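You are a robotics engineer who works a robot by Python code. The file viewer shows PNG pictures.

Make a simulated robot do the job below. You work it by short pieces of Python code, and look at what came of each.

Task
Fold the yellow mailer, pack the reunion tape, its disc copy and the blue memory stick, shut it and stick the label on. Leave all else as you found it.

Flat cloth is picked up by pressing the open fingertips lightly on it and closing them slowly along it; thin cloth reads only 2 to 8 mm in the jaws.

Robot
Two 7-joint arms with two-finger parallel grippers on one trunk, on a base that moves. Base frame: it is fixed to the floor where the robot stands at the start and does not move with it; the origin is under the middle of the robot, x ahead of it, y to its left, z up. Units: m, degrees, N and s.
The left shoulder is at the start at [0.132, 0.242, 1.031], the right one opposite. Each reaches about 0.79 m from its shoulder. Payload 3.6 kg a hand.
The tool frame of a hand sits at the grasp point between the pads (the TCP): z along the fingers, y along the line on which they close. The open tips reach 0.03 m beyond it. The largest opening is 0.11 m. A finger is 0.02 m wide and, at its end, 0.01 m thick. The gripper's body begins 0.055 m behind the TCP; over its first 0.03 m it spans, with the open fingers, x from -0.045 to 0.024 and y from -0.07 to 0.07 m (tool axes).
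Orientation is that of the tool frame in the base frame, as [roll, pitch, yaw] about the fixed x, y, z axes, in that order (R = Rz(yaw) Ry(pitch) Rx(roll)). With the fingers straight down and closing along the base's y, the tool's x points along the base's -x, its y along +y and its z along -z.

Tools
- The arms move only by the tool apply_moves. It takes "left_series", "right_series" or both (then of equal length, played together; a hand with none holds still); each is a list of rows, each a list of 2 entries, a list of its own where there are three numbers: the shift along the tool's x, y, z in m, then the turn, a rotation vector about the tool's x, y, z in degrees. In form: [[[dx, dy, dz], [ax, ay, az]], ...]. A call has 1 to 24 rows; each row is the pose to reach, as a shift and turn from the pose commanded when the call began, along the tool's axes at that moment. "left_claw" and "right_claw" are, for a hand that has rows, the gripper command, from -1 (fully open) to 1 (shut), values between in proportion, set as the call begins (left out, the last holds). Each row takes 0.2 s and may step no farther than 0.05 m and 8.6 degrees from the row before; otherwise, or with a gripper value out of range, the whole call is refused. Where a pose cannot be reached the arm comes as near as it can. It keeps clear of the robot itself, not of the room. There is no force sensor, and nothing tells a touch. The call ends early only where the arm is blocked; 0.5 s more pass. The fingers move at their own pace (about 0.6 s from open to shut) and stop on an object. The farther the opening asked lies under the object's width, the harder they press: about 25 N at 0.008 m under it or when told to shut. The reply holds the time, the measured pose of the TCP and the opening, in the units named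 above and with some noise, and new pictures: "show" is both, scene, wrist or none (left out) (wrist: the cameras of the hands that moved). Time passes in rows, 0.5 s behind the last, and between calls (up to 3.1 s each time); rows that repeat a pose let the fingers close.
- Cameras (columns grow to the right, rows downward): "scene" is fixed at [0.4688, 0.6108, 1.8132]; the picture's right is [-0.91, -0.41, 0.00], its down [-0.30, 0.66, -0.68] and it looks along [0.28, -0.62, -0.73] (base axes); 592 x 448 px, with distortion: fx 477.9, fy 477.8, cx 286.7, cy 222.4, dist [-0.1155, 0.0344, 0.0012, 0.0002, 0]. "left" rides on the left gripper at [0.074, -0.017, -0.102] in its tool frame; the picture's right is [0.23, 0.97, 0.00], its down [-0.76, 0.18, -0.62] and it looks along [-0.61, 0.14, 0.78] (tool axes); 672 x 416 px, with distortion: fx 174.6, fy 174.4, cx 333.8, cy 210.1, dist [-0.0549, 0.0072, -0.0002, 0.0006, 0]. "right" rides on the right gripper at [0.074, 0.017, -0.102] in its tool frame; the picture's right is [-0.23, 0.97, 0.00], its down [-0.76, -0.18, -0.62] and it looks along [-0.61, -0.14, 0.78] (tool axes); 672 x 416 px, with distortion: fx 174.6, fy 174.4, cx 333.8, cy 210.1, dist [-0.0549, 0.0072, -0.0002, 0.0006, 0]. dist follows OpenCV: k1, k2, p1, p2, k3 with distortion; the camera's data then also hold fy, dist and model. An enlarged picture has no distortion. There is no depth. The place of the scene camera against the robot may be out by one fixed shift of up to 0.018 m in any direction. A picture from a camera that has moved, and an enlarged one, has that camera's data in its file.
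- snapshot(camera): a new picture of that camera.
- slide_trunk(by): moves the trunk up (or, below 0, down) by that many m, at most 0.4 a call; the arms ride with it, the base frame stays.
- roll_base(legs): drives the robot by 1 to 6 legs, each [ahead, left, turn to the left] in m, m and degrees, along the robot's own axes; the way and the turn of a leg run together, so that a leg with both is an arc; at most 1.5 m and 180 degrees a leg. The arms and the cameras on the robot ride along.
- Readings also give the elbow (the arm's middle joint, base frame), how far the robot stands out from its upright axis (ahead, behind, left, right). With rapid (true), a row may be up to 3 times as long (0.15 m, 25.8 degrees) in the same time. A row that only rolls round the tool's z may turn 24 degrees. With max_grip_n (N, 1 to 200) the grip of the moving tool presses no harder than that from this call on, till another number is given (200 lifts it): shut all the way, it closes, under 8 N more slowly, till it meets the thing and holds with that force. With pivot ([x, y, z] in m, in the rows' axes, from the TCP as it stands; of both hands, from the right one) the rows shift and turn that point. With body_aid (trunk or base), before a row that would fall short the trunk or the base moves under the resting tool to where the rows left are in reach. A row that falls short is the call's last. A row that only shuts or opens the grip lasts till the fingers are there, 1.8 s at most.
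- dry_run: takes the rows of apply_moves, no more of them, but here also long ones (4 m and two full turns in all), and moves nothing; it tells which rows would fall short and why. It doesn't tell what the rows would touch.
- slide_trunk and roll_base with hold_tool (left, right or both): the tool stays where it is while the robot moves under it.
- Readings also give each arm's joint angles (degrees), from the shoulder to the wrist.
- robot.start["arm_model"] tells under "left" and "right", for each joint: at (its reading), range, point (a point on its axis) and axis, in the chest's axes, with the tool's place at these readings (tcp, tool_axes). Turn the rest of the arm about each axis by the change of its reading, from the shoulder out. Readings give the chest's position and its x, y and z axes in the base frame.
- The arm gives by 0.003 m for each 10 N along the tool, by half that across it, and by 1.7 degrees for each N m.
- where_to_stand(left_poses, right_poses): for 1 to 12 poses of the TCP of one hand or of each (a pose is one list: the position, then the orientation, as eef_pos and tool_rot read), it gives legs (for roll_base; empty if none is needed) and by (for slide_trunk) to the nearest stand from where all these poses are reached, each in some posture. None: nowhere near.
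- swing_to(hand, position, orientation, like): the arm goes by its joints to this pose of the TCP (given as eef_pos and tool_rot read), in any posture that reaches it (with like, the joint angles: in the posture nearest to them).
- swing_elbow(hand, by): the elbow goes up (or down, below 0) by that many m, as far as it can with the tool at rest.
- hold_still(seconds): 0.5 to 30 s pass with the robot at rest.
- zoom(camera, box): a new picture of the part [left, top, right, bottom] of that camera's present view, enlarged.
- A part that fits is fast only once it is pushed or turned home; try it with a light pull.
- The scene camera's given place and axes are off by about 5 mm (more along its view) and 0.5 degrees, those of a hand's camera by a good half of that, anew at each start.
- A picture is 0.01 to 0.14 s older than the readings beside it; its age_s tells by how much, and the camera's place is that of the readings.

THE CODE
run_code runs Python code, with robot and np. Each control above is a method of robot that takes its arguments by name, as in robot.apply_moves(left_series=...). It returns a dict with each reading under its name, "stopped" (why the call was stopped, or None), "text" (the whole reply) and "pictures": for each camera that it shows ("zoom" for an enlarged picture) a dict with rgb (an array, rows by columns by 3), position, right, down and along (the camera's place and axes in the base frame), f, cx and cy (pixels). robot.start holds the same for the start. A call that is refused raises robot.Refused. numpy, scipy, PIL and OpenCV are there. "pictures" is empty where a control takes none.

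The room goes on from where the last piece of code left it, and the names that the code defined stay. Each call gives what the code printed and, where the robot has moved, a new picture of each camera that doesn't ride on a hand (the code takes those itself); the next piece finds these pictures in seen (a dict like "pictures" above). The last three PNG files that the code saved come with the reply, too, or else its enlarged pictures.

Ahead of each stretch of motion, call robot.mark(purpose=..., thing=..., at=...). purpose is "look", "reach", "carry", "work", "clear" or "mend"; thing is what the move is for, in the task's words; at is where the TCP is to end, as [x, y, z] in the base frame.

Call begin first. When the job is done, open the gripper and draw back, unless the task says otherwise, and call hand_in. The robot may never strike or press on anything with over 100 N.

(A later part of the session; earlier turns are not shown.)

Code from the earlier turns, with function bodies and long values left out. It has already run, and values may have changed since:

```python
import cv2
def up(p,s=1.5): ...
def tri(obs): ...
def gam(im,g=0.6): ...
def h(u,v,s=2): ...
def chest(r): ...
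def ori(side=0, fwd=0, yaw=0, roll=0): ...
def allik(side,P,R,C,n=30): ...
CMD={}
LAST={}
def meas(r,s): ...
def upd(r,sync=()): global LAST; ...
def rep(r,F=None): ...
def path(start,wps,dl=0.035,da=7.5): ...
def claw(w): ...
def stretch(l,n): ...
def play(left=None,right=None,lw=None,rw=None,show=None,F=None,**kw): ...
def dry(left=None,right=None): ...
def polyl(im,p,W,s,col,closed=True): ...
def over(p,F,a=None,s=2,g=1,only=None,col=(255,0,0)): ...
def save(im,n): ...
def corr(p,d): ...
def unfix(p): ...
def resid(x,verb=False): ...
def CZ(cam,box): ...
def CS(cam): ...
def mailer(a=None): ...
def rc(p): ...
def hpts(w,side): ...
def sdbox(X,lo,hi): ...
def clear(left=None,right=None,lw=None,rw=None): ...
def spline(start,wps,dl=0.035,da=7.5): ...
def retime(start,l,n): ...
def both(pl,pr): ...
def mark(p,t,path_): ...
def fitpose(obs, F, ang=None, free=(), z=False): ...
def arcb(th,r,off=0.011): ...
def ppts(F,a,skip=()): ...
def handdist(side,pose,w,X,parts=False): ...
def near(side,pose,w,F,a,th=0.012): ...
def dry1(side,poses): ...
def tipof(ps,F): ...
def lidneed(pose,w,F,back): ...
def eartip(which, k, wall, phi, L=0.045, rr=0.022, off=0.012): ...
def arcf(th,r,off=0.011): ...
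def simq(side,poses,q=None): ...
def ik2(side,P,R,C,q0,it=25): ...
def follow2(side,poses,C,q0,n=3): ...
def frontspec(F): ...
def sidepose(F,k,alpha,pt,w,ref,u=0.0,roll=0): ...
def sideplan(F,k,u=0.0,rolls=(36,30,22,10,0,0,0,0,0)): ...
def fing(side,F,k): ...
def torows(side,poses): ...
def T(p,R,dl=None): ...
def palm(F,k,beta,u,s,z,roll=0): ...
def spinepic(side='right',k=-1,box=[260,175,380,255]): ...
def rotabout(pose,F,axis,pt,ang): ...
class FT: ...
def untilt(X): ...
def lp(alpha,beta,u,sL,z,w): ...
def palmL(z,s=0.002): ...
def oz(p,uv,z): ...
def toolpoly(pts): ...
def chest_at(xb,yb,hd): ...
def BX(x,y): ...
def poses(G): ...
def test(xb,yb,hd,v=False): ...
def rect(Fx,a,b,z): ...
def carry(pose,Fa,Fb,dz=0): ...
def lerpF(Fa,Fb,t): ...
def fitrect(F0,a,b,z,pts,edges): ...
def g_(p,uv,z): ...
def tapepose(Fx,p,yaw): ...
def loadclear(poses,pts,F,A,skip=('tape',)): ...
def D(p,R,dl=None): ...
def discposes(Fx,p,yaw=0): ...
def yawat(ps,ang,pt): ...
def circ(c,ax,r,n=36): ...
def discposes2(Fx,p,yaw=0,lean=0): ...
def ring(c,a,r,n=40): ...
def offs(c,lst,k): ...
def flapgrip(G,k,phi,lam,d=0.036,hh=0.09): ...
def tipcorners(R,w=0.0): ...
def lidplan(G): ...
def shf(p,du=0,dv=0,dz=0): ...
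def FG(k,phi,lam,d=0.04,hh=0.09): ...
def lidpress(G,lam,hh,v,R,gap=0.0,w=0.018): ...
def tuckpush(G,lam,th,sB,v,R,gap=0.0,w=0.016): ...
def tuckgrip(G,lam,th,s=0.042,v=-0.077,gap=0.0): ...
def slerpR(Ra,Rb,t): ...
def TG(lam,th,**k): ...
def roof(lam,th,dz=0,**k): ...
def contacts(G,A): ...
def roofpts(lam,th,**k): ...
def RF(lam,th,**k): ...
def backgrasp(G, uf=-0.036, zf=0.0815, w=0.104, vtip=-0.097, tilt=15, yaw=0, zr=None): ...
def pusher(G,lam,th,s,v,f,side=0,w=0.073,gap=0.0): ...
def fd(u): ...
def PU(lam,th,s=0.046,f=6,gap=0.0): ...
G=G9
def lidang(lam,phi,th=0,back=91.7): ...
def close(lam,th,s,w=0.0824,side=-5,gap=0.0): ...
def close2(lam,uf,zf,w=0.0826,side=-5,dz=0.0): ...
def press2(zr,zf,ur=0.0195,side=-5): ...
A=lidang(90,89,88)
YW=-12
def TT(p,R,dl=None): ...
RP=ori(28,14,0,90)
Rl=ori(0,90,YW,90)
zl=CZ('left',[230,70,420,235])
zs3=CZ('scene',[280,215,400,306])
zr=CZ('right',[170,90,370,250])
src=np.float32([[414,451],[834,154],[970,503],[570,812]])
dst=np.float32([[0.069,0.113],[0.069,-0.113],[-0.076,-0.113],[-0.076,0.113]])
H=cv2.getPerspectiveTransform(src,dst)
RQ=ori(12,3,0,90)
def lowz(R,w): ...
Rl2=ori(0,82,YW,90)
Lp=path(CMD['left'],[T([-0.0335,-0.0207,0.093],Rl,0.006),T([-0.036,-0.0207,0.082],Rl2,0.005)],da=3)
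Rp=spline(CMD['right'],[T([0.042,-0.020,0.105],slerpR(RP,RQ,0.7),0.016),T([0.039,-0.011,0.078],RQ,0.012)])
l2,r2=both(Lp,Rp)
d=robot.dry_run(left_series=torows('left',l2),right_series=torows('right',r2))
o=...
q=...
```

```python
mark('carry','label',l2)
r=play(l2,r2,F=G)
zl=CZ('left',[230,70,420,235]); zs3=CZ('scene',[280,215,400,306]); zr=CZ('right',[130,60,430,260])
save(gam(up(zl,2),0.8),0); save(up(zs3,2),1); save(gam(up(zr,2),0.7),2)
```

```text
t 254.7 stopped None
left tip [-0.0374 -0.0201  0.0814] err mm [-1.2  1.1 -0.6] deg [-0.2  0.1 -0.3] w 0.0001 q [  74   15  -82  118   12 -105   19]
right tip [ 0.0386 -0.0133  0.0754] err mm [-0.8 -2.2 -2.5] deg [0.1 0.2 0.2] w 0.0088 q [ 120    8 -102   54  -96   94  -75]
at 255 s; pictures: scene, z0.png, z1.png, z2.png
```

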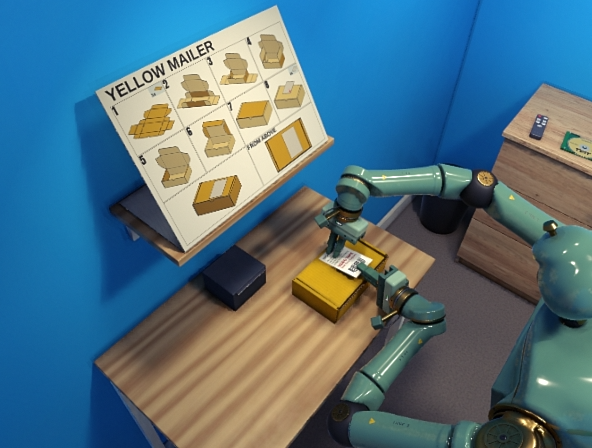

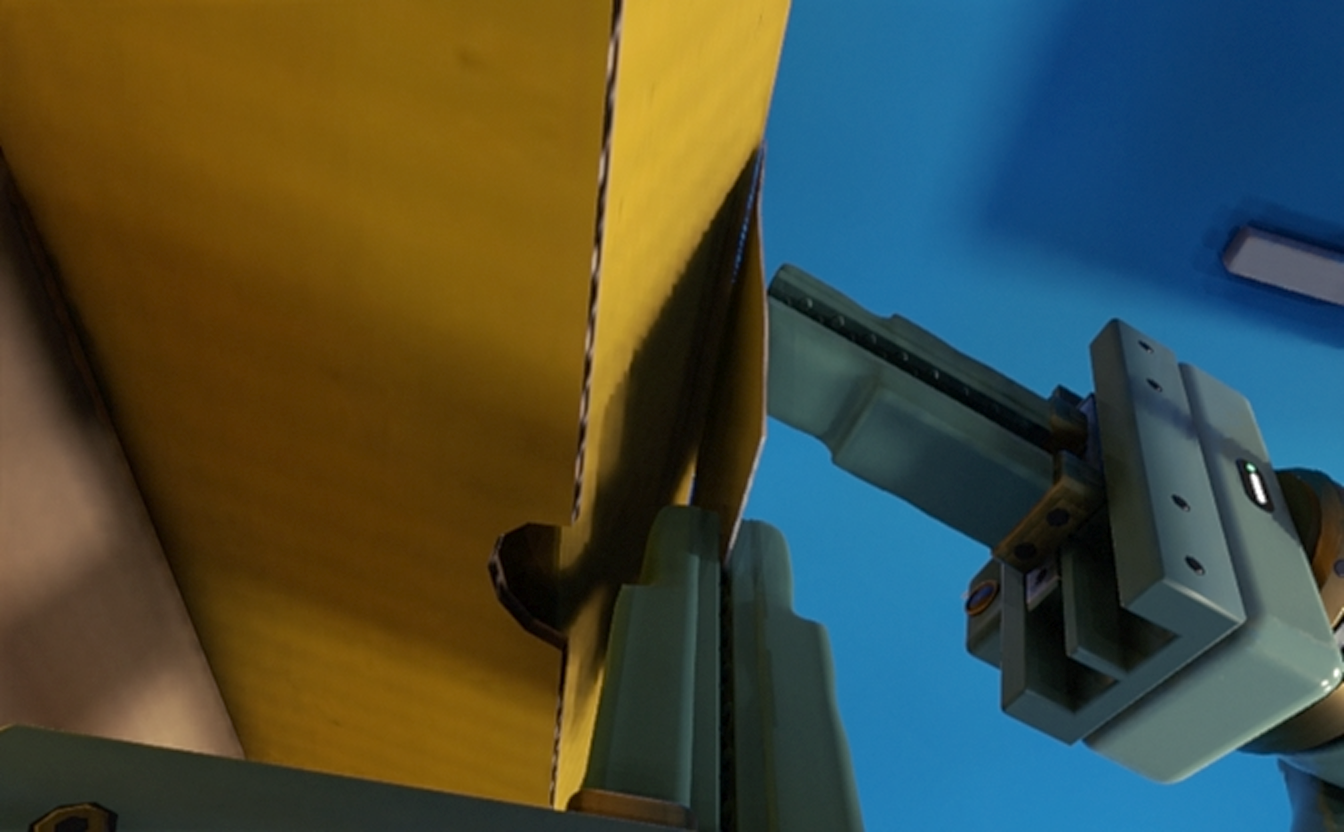

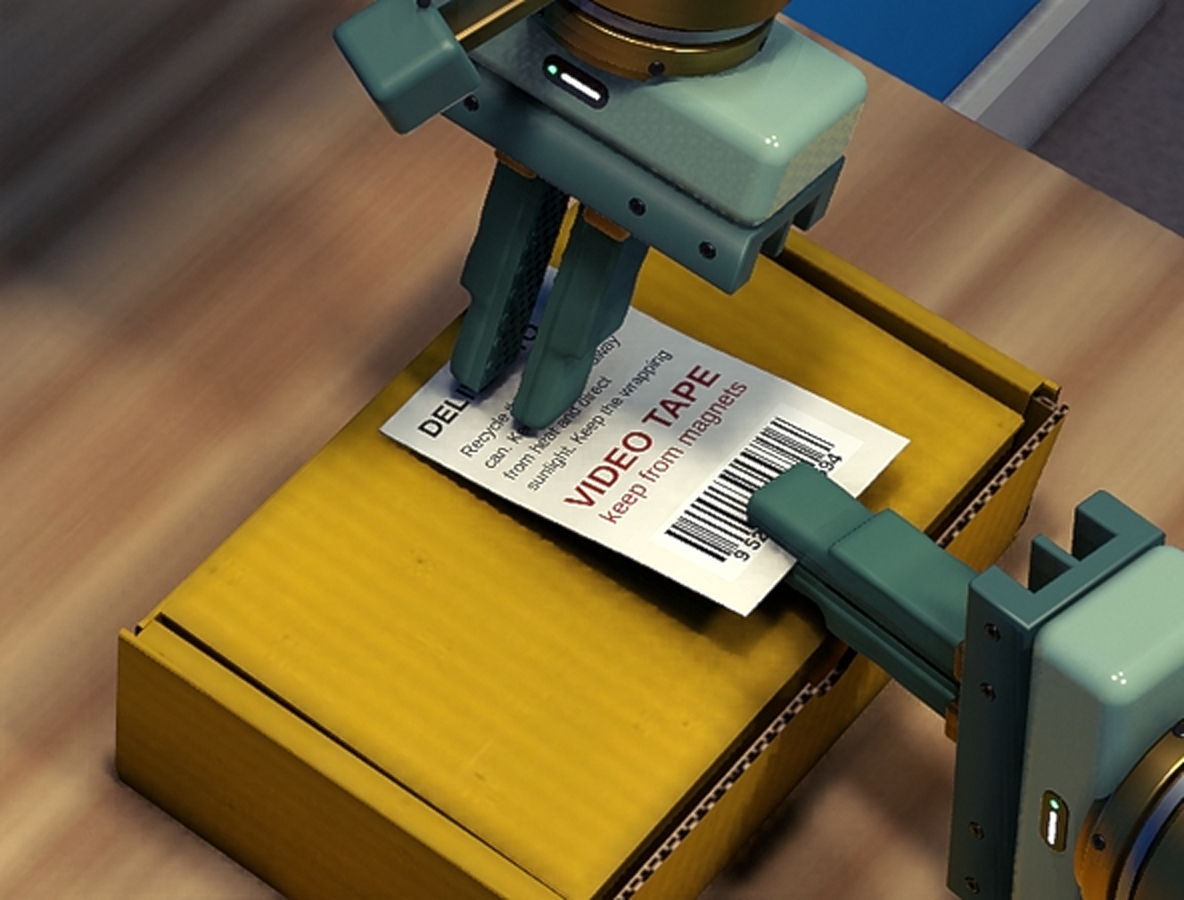

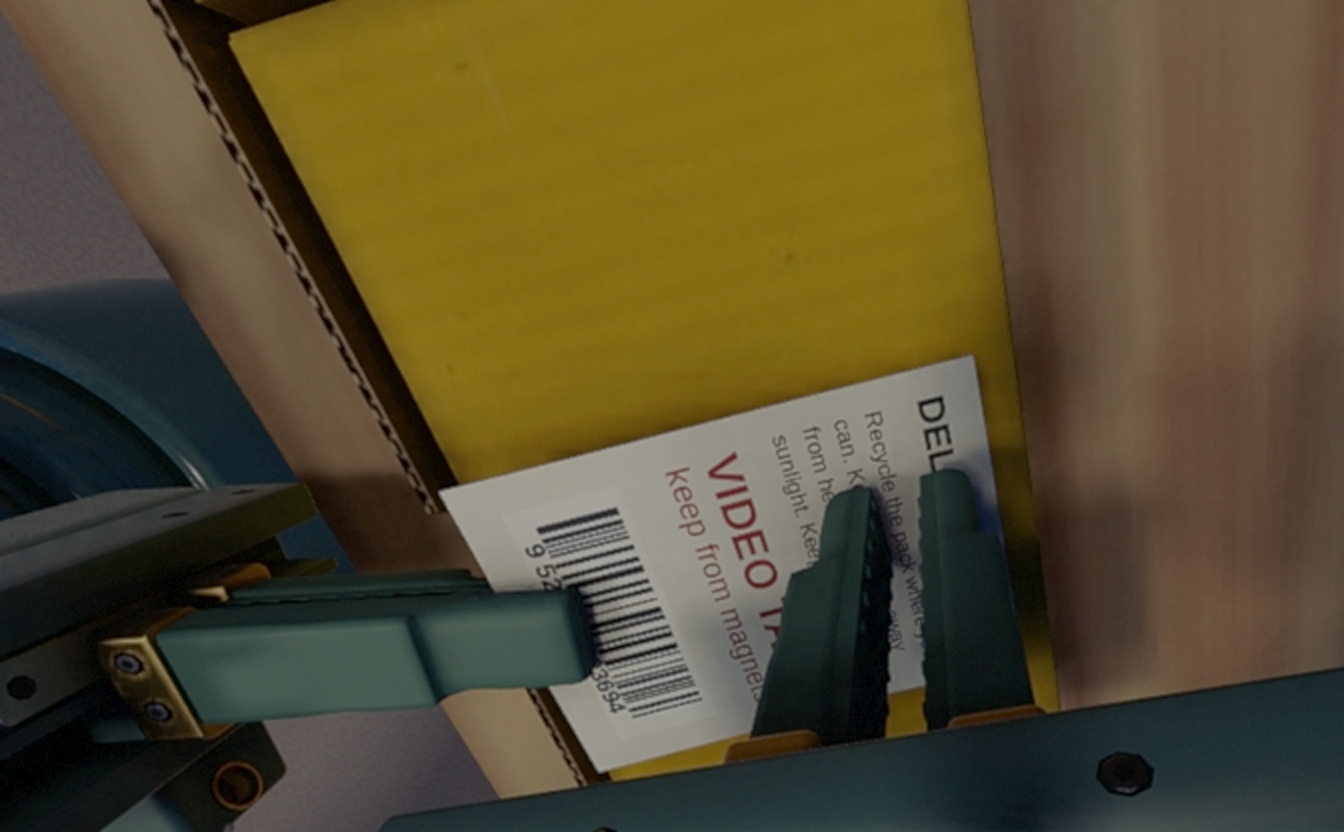

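```python
for nm,obs in dict(RL=[(zs3,h(380,431)),(zr,h(973,354))],FL=[(zs3,h(747,615)),(zr,h(440,490))],FR=[(zs3,h(909,439)),(zr,h(597,773))]).items():
    X,r=tri(obs); print(nm,np.round(G.b(X),4),r)
Rp=path(CMD['right'],[T([0.039,-0.011,0.0665],RQ,0.004)]); Rp+=Rp[-1:]
mark('work','label',Rp)
r=play(None,Rp,F=G)
zl=CZ('left',[230,70,420,235]); zs3=CZ('scene',[280,215,400,306]); zr=CZ('right',[130,60,430,260])
save(gam(up(zl,2),0.8),0); save(up(zs3,2),1); save(gam(up(zr,2),0.7),2)
```

```text
RL [0.059  0.0183 0.0686] [0.0012 0.0012]
FL [-0.054   0.0178  0.0842] [0.0013 0.0013]
FR [-0.0541 -0.0581  0.082 ] [0.0005 0.0005]
t 255.6 stopped None
left tip [-0.0369 -0.0198  0.0822] err mm [-0.6  1.3  0.2] deg [-0.3  0.1 -0.3] w 0.0002 q [  74   15  -82  117   12 -104   19]
right tip [ 0.0393 -0.0125  0.0696] err mm [-0.1 -1.6  3.1] deg [ 0.1 -0.2  0.1] w 0.0091 q [ 119    8 -102   54  -97   93  -74]
at 256 s; pictures: scene, z0.png, z1.png, z2.png
```

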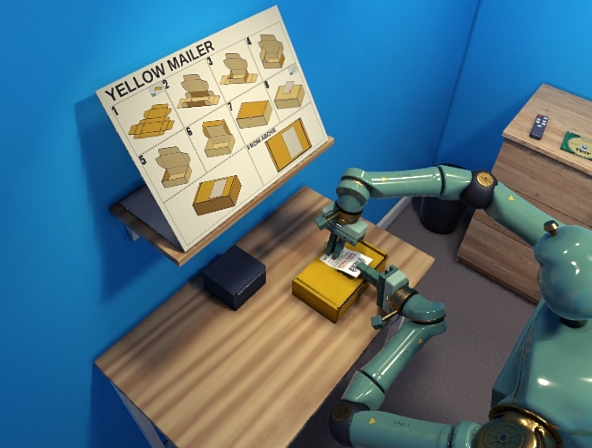

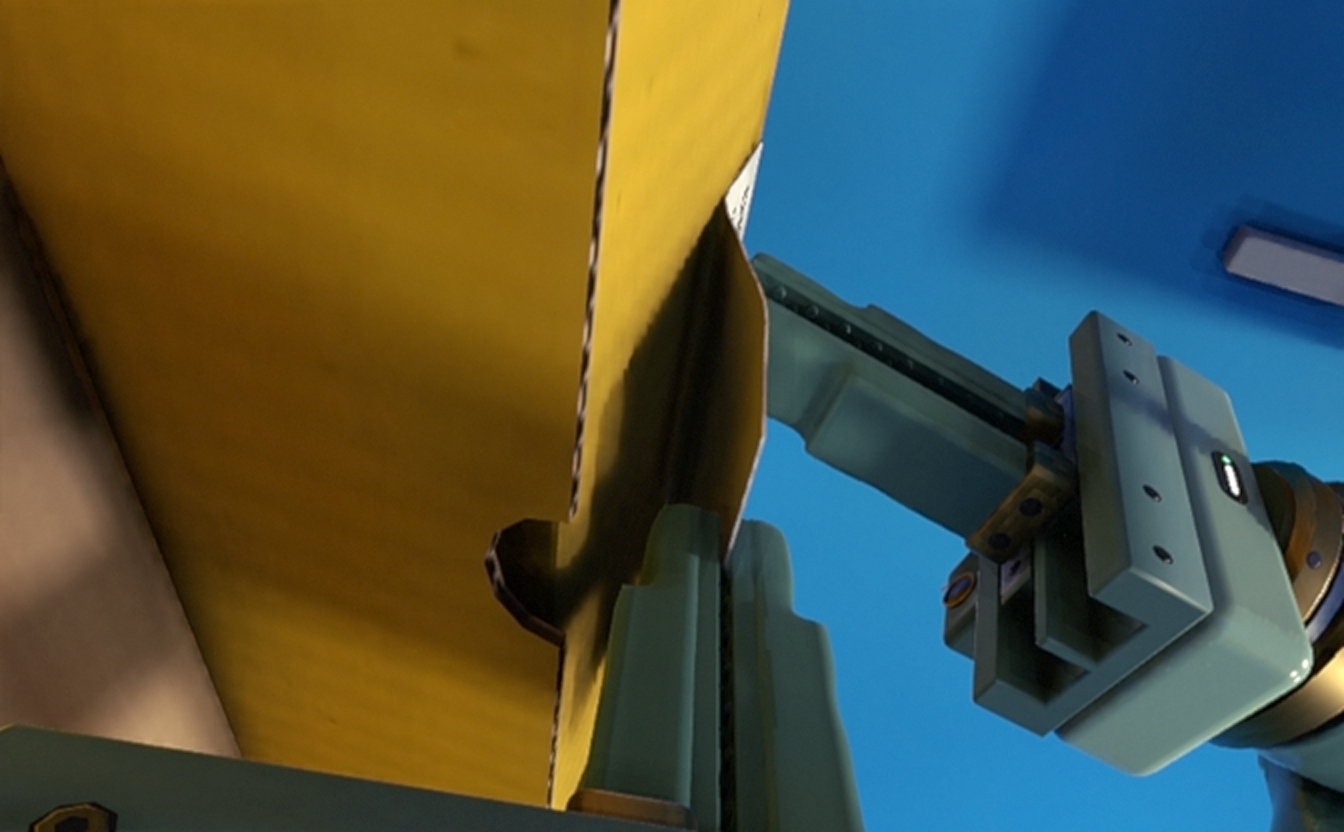

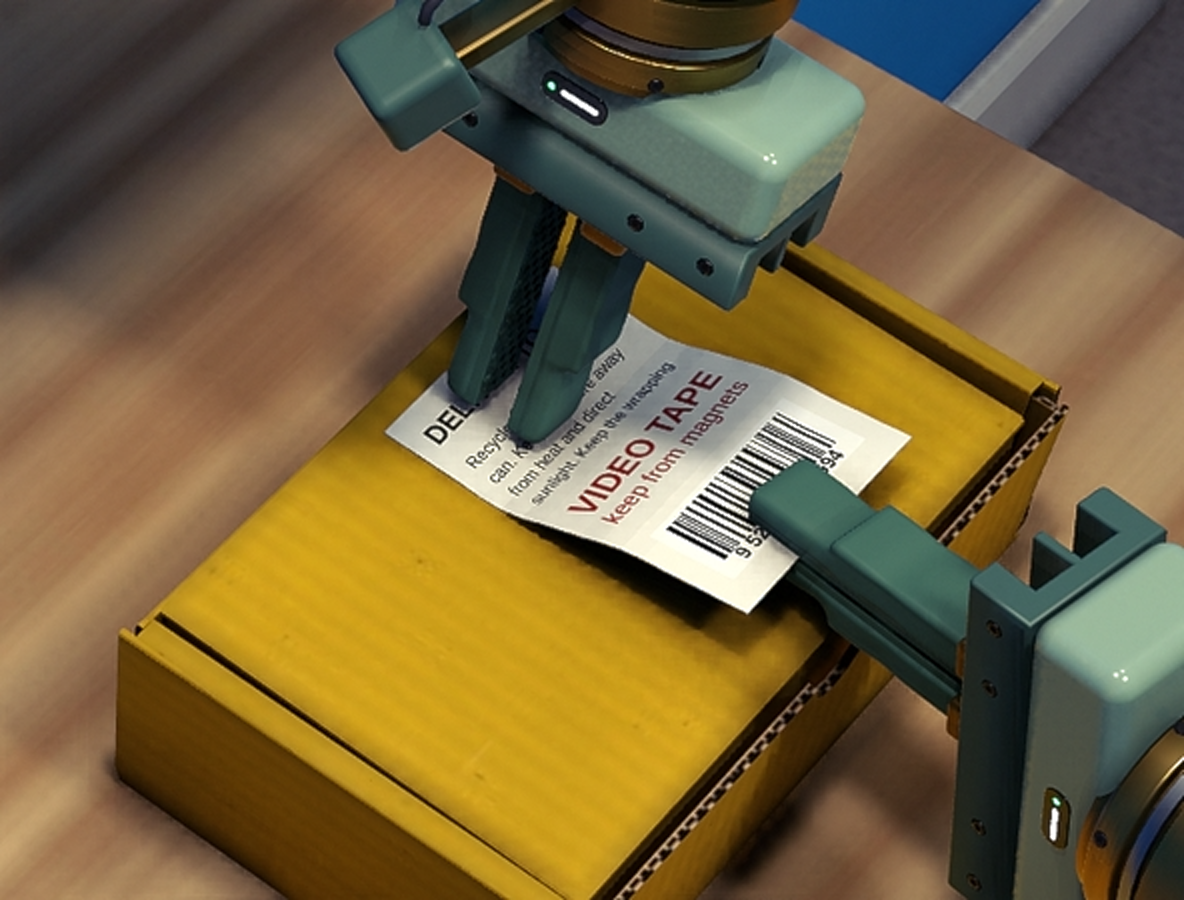

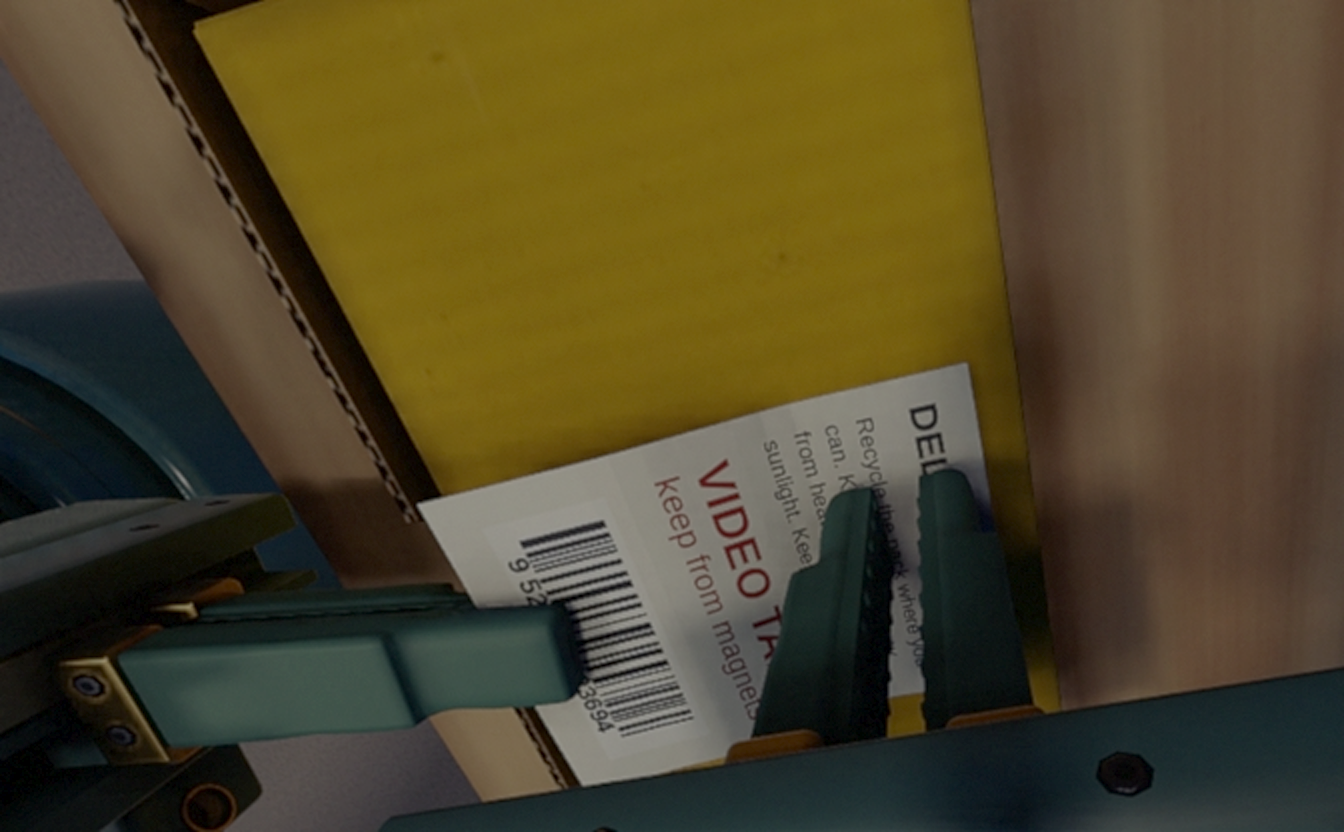

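```python
p0=CMD['left']; zb_=p0[1][:,2]
Lp=[(p0[0]+np.array([0,0,0.0015])-0.001*zb_,p0[1])]+[(p0[0]+np.array([0,0,0.0015])-s*zb_,p0[1]) for s in (0.005,0.013,0.025,0.042,0.062)]
for i,ps in enumerate(Lp): print(i,np.round(tipof(ps,G),3),near('left',ps,0.008,G,A,0.01))
d=robot.dry_run(left_series=torows('left',Lp)); print(d['text'])
mark('clear','label',Lp)
r=play(Lp,lw=0.008,F=G)
zl=CZ('left',[230,70,420,235]); zs3=CZ('scene',[280,215,400,306]); zr=CZ('right',[130,60,430,260])
save(gam(up(zl,2),0.8),0); save(up(zs3,2),1); save(gam(up(zr,2),0.7),2)
```

```text
0 [-0.037 -0.02   0.084] ['f-front 3', 'f-lid 2', 'f-tuck 2']
1 [-0.041 -0.02   0.084] ['f-front 3', 'f-lid 2', 'f-tuck 2']
2 [-0.049 -0.018  0.085] ['f-front 5', 'f-lid 6', 'f-tuck 7']
3 [-0.06  -0.016  0.087] ['f-front 9', 'f-lid 8', 'f-tuck 8']
4 [-0.077 -0.012  0.089] []
5 [-0.096 -0.008  0.092] []
every row is in reach
t 257.7 stopped None
left tip [-0.0973 -0.0074  0.092 ] err mm [-1.   1.  -0.1] deg [-0.3  0.1 -0.2] w 0.0087 q [  68   15  -80  129   12 -117   18]
right tip [ 0.039  -0.0125  0.0693] err mm [-0.4 -1.5  2.8] deg [-0.  -0.1  0.1] w 0.0092 q [ 119    8 -102   54  -97   93  -74]
at 258 s; pictures: scene, z0.png, z1.png, z2.png
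```

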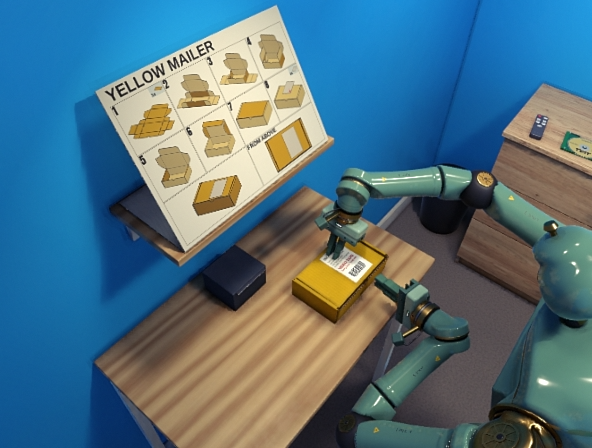

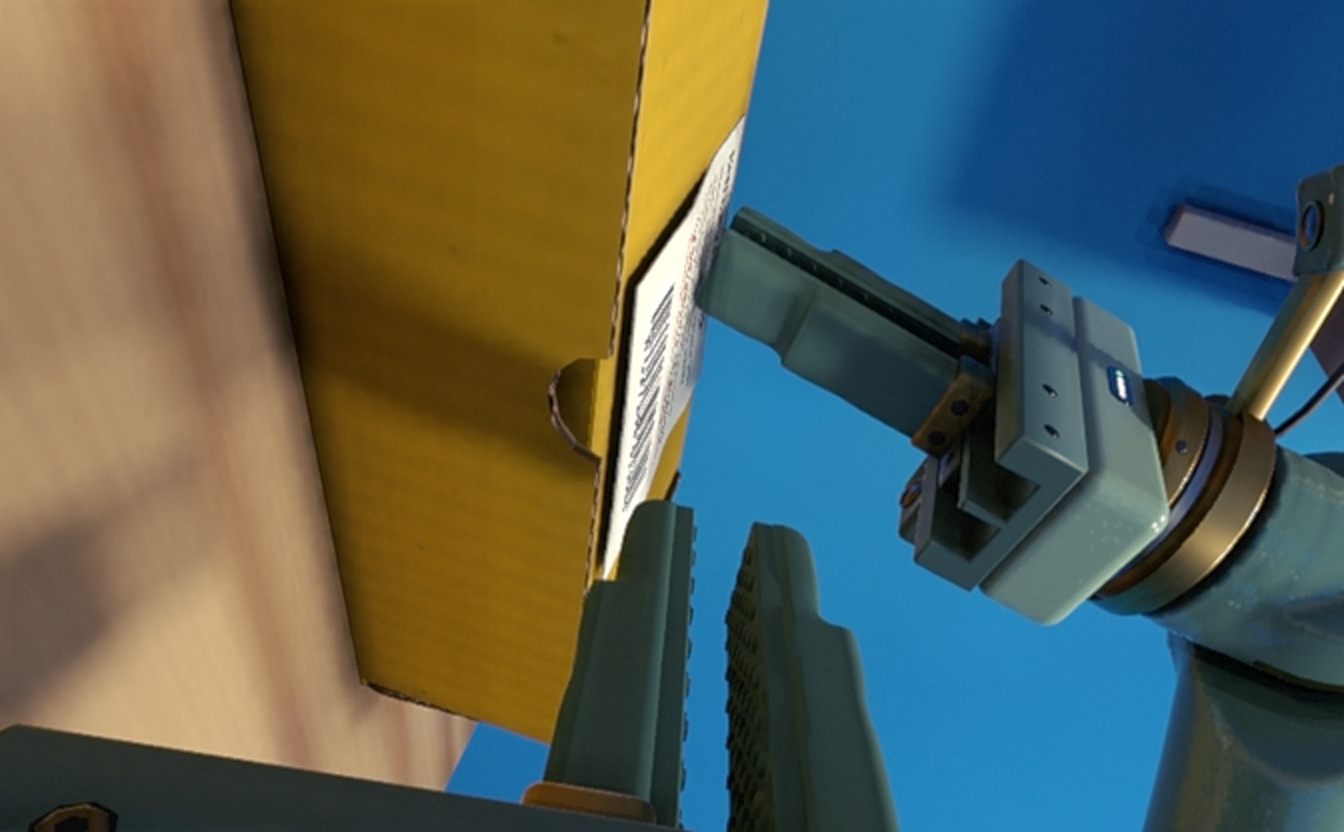

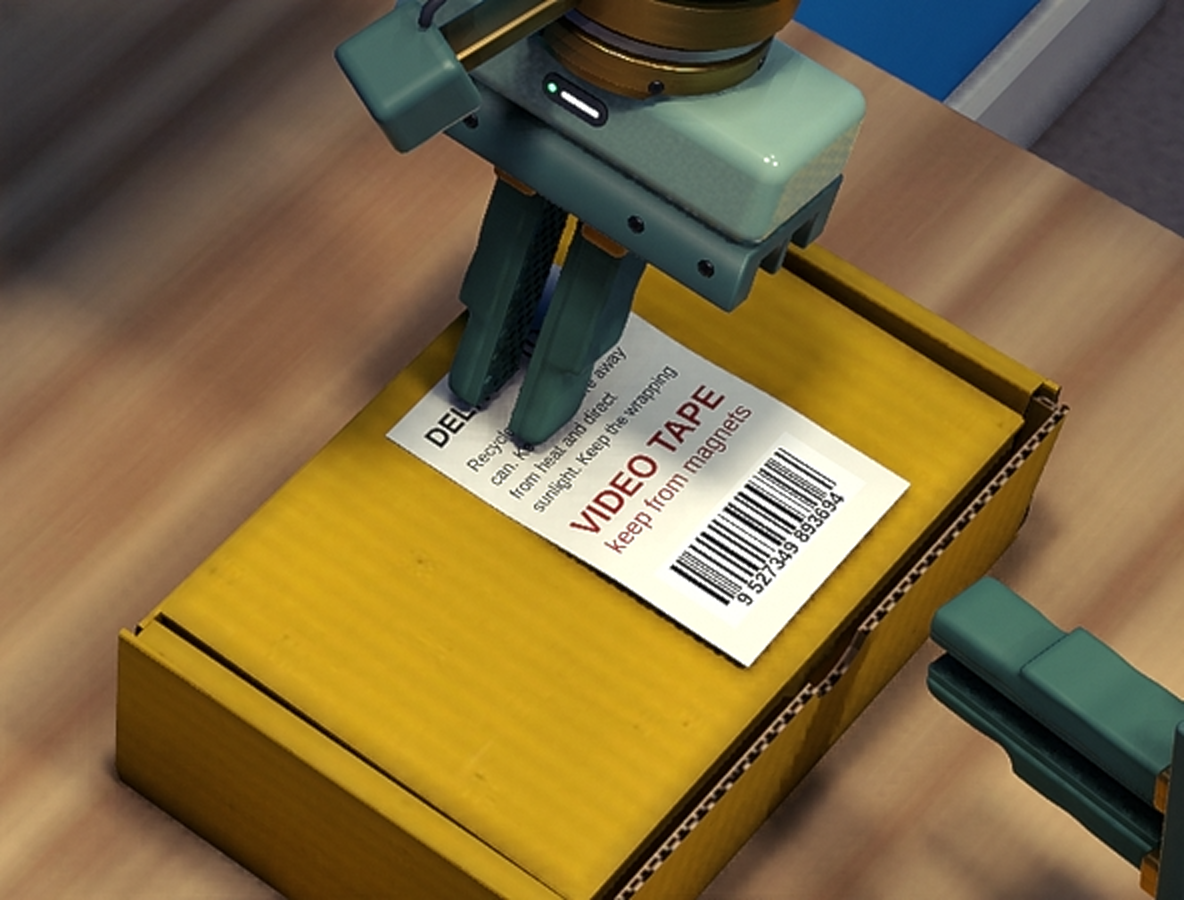

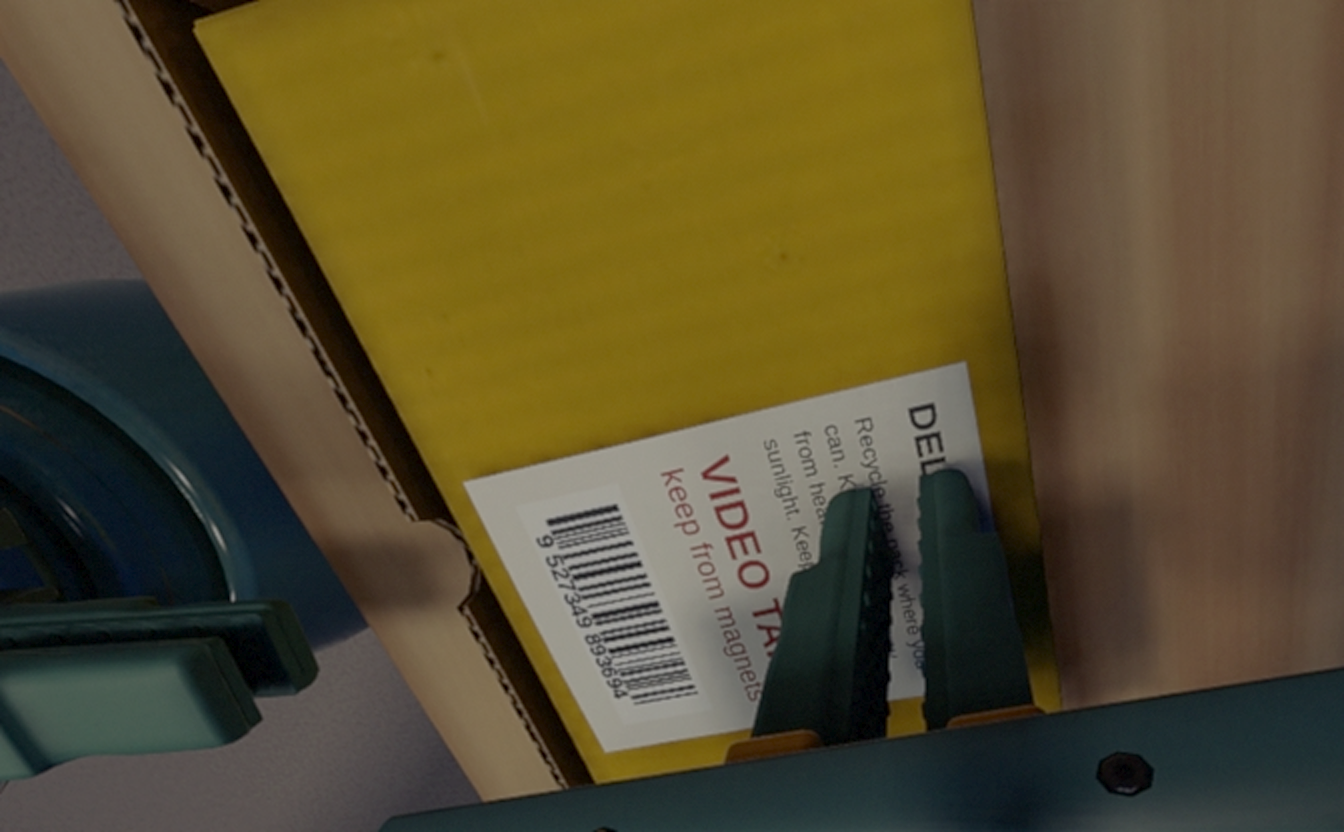

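```python
RQ2=ori(10,0,0,90)
def dab(u0,u1,z):
    return [T([u0-0.001,-0.0115,0.0765],RQ2),T([(u0+u1)/2,-0.0115,0.083],RQ2),T([u1,-0.0115,0.079],RQ2),T([u1,-0.0115,0.072],RQ2),T([u1,-0.0115,z+0.002],RQ2),T([u1,-0.0115,z],RQ2),T([u1,-0.0115,z],RQ2)]
Rp=dab(0.039,0.001,0.0658)
clear([CMD['left']],Rp+dab(0.001,-0.038,0.065),0.009,0.009)
mark('work','label',Rp)
r=play(None,Rp,F=G)
zl=CZ('left',[260,80,400,225]); save(gam(up(zl,2),0.8),0)
Rp=dab(0.001,-0.038,0.065)
mark('work','label',Rp)
r=play(None,Rp,F=G)
zl=CZ('left',[260,80,400,225]); zs3=CZ('scene',[280,215,400,306])
save(gam(up(zl,2),0.8),1); save(up(zs3,2),2)
```

```text
n 14 {'hands': (0.0343, 9), 'Rshelf': (0.0196, 0)}
t 259.2 stopped None
left tip [-0.0973 -0.0073  0.0922] err mm [-0.9  1.1  0.1] deg [-0.3  0.1 -0.3] w 0.0087 q [  68   15  -80  129   12 -117   18]
right tip [ 0.003  -0.0145  0.0672] err mm [ 1.1 -3.3  1.4] deg [-0.1 -0.3  0.3] w 0.0093 q [ 121   11 -102   65  -97   94  -68]
t 260.7 stopped None
left tip [-0.0974 -0.0075  0.0922] err mm [-1.1  0.9  0.1] deg [-0.3  0.1 -0.3] w 0.0087 q [  68   15  -80  129   12 -117   18]
right tip [-0.0385 -0.0139  0.065 ] err mm [-1.2 -2.1  0. ] deg [-0.  -0.2  0.2] w 0.0089 q [ 122   16 -101   79  -98   92  -58]
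at 261 s; pictures: scene, z0.png, z1.png, z2.png
```

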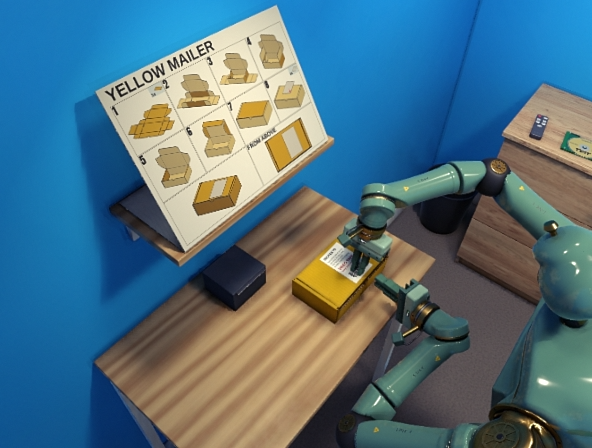

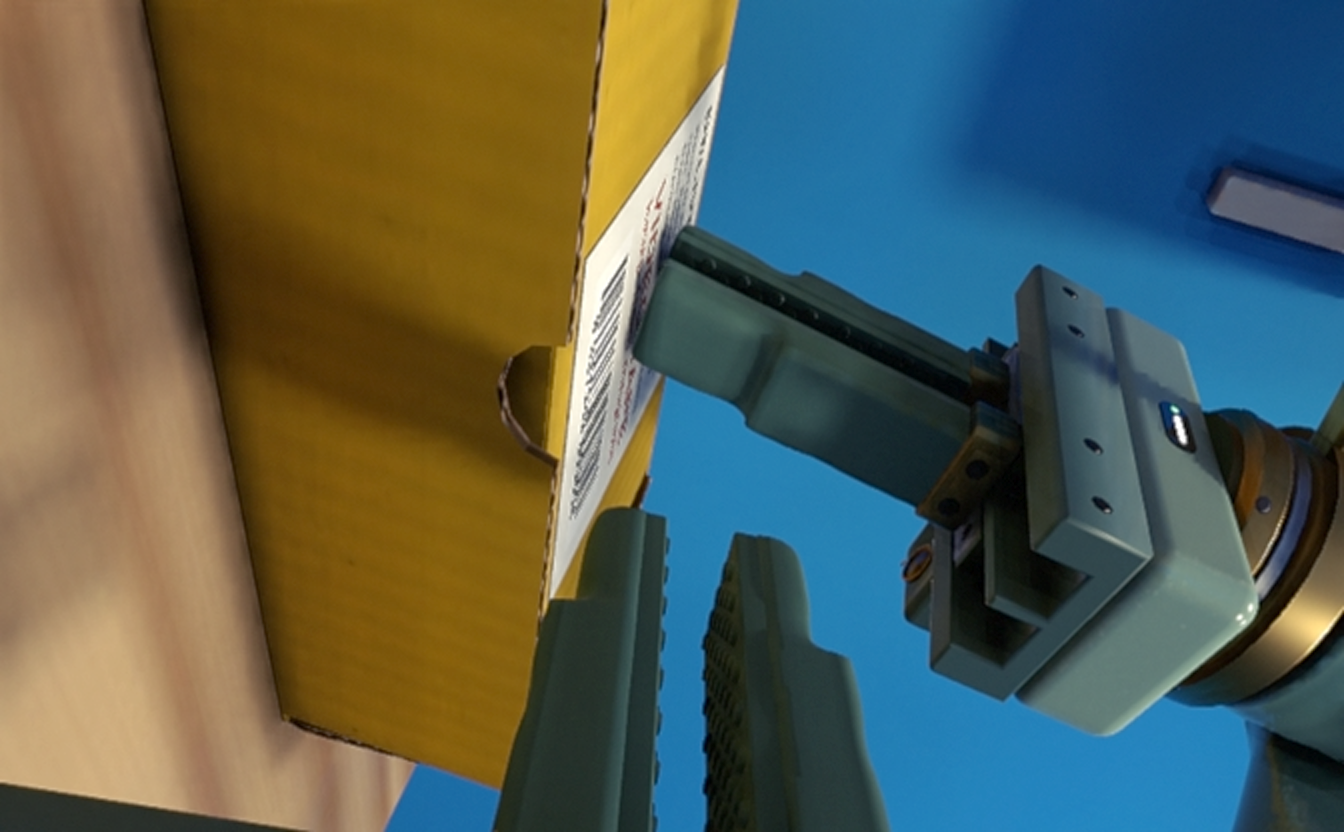

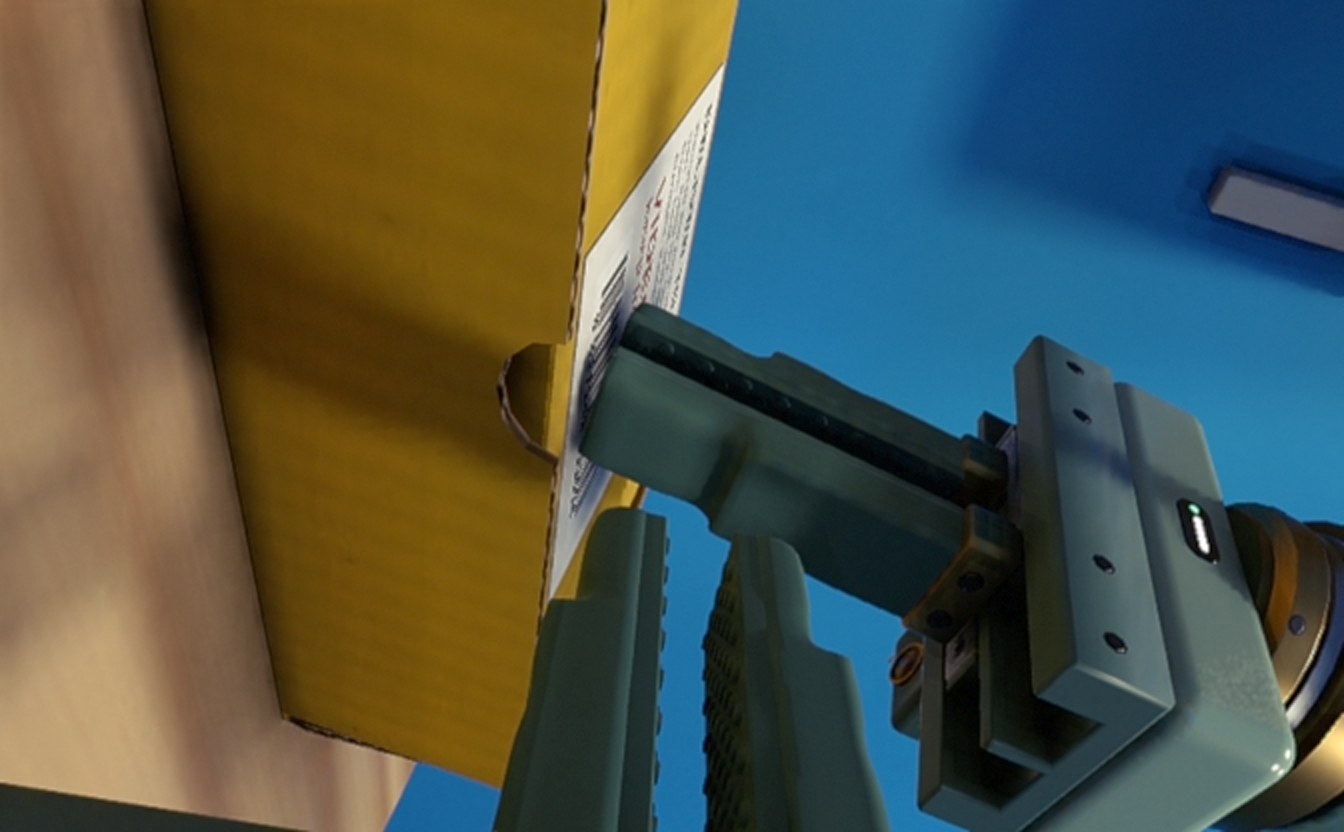

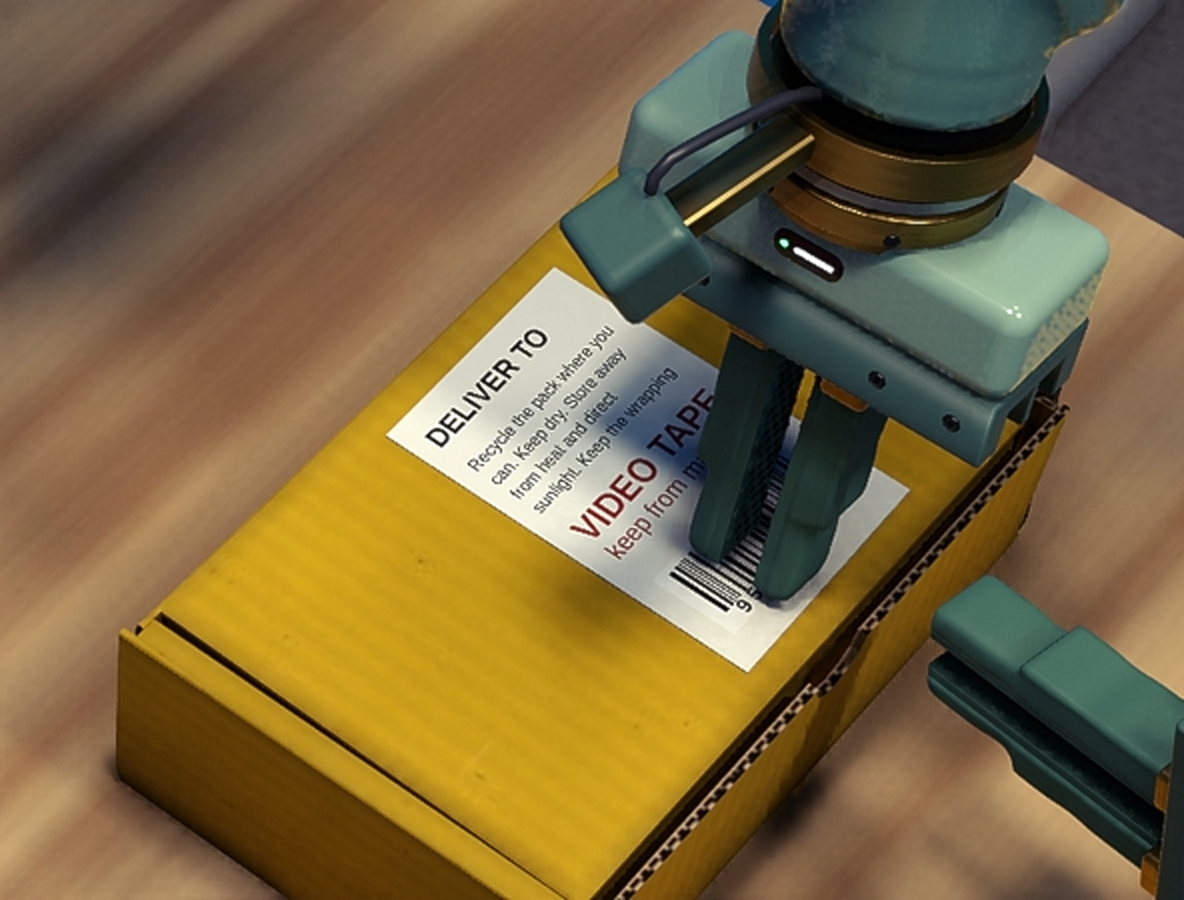

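```python
Rp=[T([-0.038,-0.0115,0.063],RQ2)]
mark('work','label',Rp)
r=play(None,Rp,F=G)
zl=CZ('left',[260,80,400,225]); save(gam(up(zl,2),0.8),0)
# plan drawing back
RB=ori(20,18,0,90)
Rp=spline(CMD['right'],[T([-0.038,-0.013,0.085],RQ2,0.012),T([-0.040,-0.05,0.15],slerpR(RQ2,RB,0.5),0.035),T([-0.06,-0.13,0.21],RB,0.04)])
RBl=ori(0,62,-15,90)
Lp=spline(CMD['left'],[T([-0.112,0.04,0.115],ori(0,78,-13,90),0.03),T([-0.10,0.19,0.19],RBl,0.04)])
l2,r2=both(Lp,Rp); clear(l2,r2,0.11,0.11)
for a,b in zip(l2,r2): print(np.round(tipof(a,G),3),np.round(tipof(b,G),3),near('left',a,0.11,G,A,0.02),near('right',b,0.11,G,A,0.02))
d=robot.dry_run(left_series=torows('left',l2),right_series=torows('right',r2)); print(d['text'])
for s,pp in (('left',l2),('right',r2)):
    o=follow2(s,pp,chest(LAST),LAST[s+'_joint angles']); print([np.round(q) for q,e in o[::3]+o[-1:]])
```

```text
t 261.1 stopped None
left tip [-0.0976 -0.0076  0.0922] err mm [-1.3  0.9  0.1] deg [-0.3  0.1 -0.3] w 0.0087 q [  68   15  -80  129   12 -117   18]
right tip [-0.0385 -0.0139  0.065 ] err mm [-1.2 -2.1  2. ] deg [-0.1 -0.3  0.2] w 0.0088 q [ 122   16 -101   79  -98   92  -58]
n 7 {'hands': (0.007, 0), 'Ltable': (0.0361, 0)}
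[-0.104  0.013  0.102] [-0.038 -0.012  0.071] [] ['f-lid 4']
[-0.111  0.037  0.113] [-0.038 -0.013  0.086] [] ['f-lid 19']
[-0.116  0.062  0.126] [-0.038 -0.024  0.112] [] []
[-0.117  0.091  0.14 ] [-0.039 -0.045  0.143] [] []
[-0.114  0.121  0.155] [-0.043 -0.068  0.168] [] []
[-0.108  0.155  0.172] [-0.05  -0.096  0.19 ] [] []
[-0.1   0.19  0.19] [-0.06 -0.13  0.21] [] []
left hand would fall short: row 3, 4, 5, 6, 7 (row 3: joint 4 at its end (1 is at the shoulder); short by 0.01 m and 1.0 degrees; the last pose is in reach with the trunk moved by 0.1 m; with body_aid the robot looks for a place from which the rows are in reach)
[array([  64.,   17.,  -75.,  134.,   14., -117.,   12.]), array([  53.,   13.,  -47.,  143.,   32., -126.,   -8.]), array([  67.,   30.,  -20.,  143.,   94., -142.,    4.]), array([  67.,   30.,  -20.,  143.,   94., -142.,    4.])]
[array([ 121.,   16.,  -99.,   78., -100.,   94.,  -59.]), array([ 126.,   26.,  -93.,   88., -102.,   95.,  -58.]), array([ 130.,   45.,  -85.,  102., -104.,   95.,  -63.]), array([ 130.,   45.,  -85.,  102., -104.,   95.,  -63.])]
at 261 s; pictures: scene, z0.png
```

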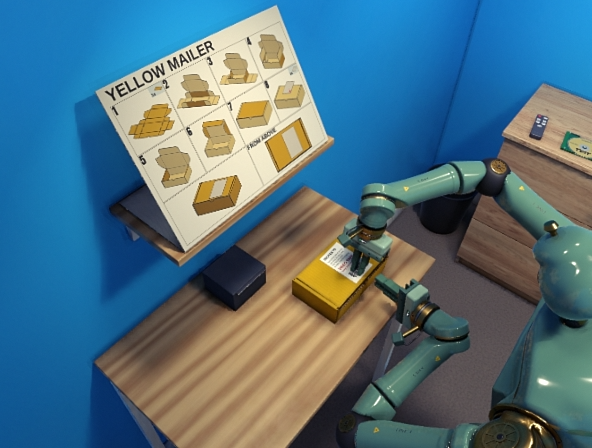

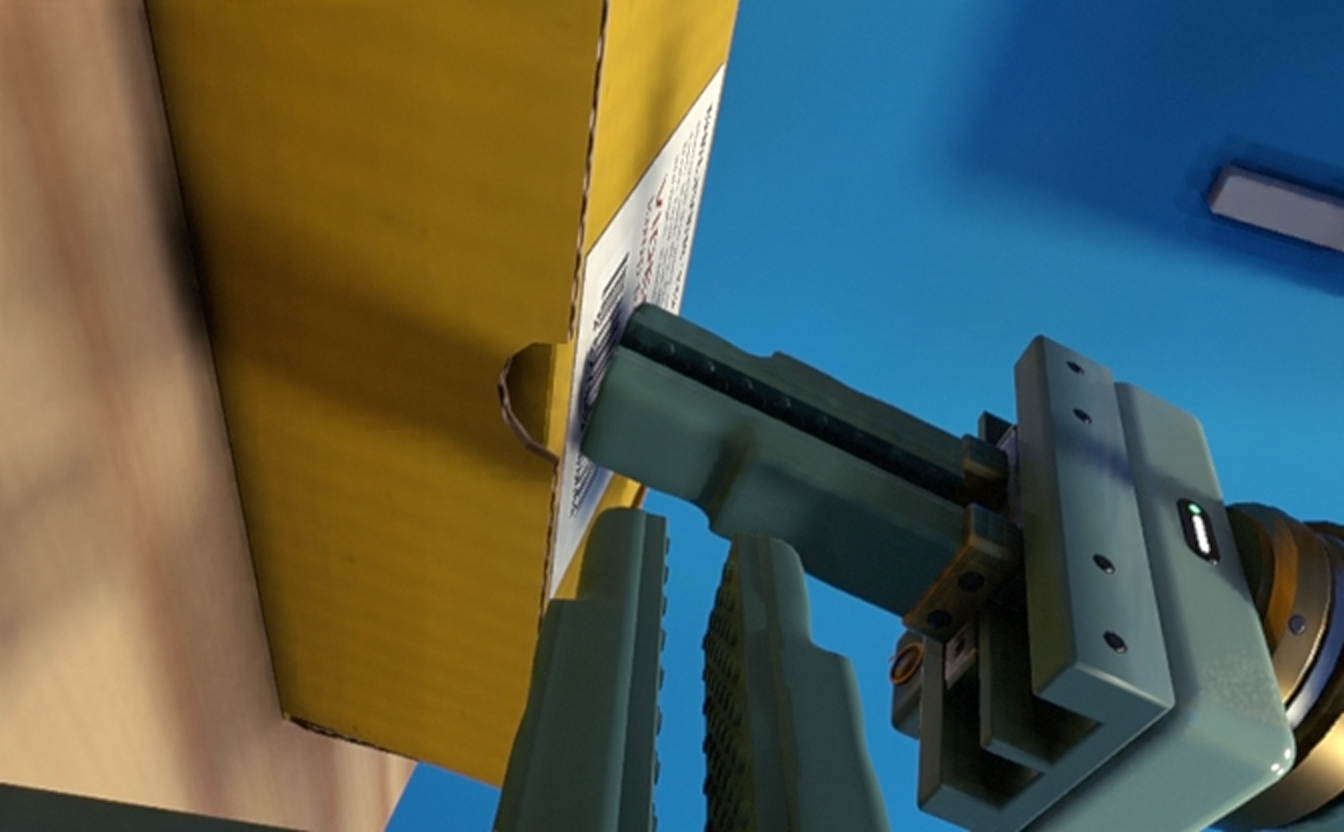

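```python
Lp=spline(CMD['left'],[TT([0.066,0.275,0.125],ori(0,80,-12,90),0.022),TT([0.11,0.39,0.165],ori(0,74,-12,90),0.036),TT([0.15,0.49,0.18],ori(0,68,-12,90),0.036)])
l2,r2=both(Lp,Rp); n=len(l2); k=4
clear(l2[:k],r2[:k],0.009,0.009); clear(l2[k-1:],r2[k-1:],0.11,0.11)
ok=True
for i,(a,b) in enumerate(zip(l2,r2)):
    w=0.009 if i<k-1 else 0.11
    print(np.round(tipof(a,G),3),np.round(tipof(b,G),3),near('left',a,w,G,A,0.02),near('right',b,w,G,A,0.02))
d=robot.dry_run(left_series=torows('left',l2),right_series=torows('right',r2)); print(d['text'])
o=follow2('left',l2,chest(LAST),LAST['left_joint angles']); print([np.round(q) for q,e in o[::3]+o[-1:]])
```

```text
n 4 {'hands': (0.038, 0)}
n 7 {}
[-0.097  0.006  0.104] [-0.038 -0.012  0.069] [] ['f-front 20', 'f-lid 2', 'f-tuck 15']
[-0.096  0.023  0.115] [-0.038 -0.012  0.077] [] ['f-lid 10', 'f-tuck 18']
[-0.094  0.043  0.127] [-0.038 -0.014  0.088] [] []
[-0.086  0.068  0.138] [-0.038 -0.022  0.107] [] []
[-0.074  0.099  0.149] [-0.039 -0.035  0.128] [] []
[-0.059  0.131  0.159] [-0.04  -0.049  0.148] [] []
[-0.046  0.162  0.167] [-0.043 -0.065  0.166] [] []
[-0.034  0.193  0.172] [-0.047 -0.085  0.181] [] []
[-0.022  0.223  0.177] [-0.053 -0.106  0.196] [] []
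[-0.009  0.254  0.18 ] [-0.06 -0.13  0.21] [] []
every row is in reach
[array([  65.,   16.,  -75.,  132.,   13., -116.,   13.]), array([  59.,   22.,  -58.,  141.,   23., -114.,   -1.]), array([  63.,   39.,  -40.,  141.,   45., -103.,   -7.]), array([ 66.,  57., -33., 132.,  60., -83., -19.]), array([ 66.,  57., -33., 132.,  60., -83., -19.])]
at 261 s; pictures: scene
```

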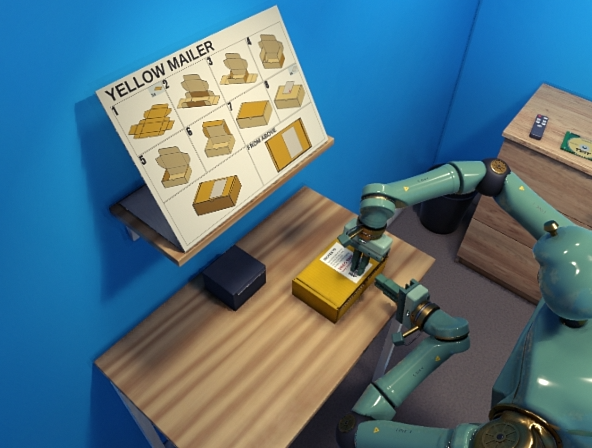

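```python
mark('clear','label',r2)
r=play(l2[:k],r2[:k],F=G)
zl=CZ('left',[200,110,370,270]); zs3=CZ('scene',[280,215,400,306]); zr=CZ('right',[200,60,500,260])
save(gam(up(zl,2),0.8),0); save(up(zs3,2),1); save(gam(up(zr,2),0.7),2)
```

```text
t 262.4 stopped None
left tip [-0.0868  0.069   0.1372] err mm [-0.2  0.9 -0.8] deg [-0.2  0.1 -0.3] w 0.0087 q [  70   27  -67  142   29 -117   13]
right tip [-0.038  -0.0248  0.105 ] err mm [-0.6 -2.8 -1.6] deg [ 0.1 -0.1  0. ] w 0.009 q [126  20 -99  82 -98  93 -59]
at 262 s; pictures: scene, z0.png, z1.png, z2.png
```

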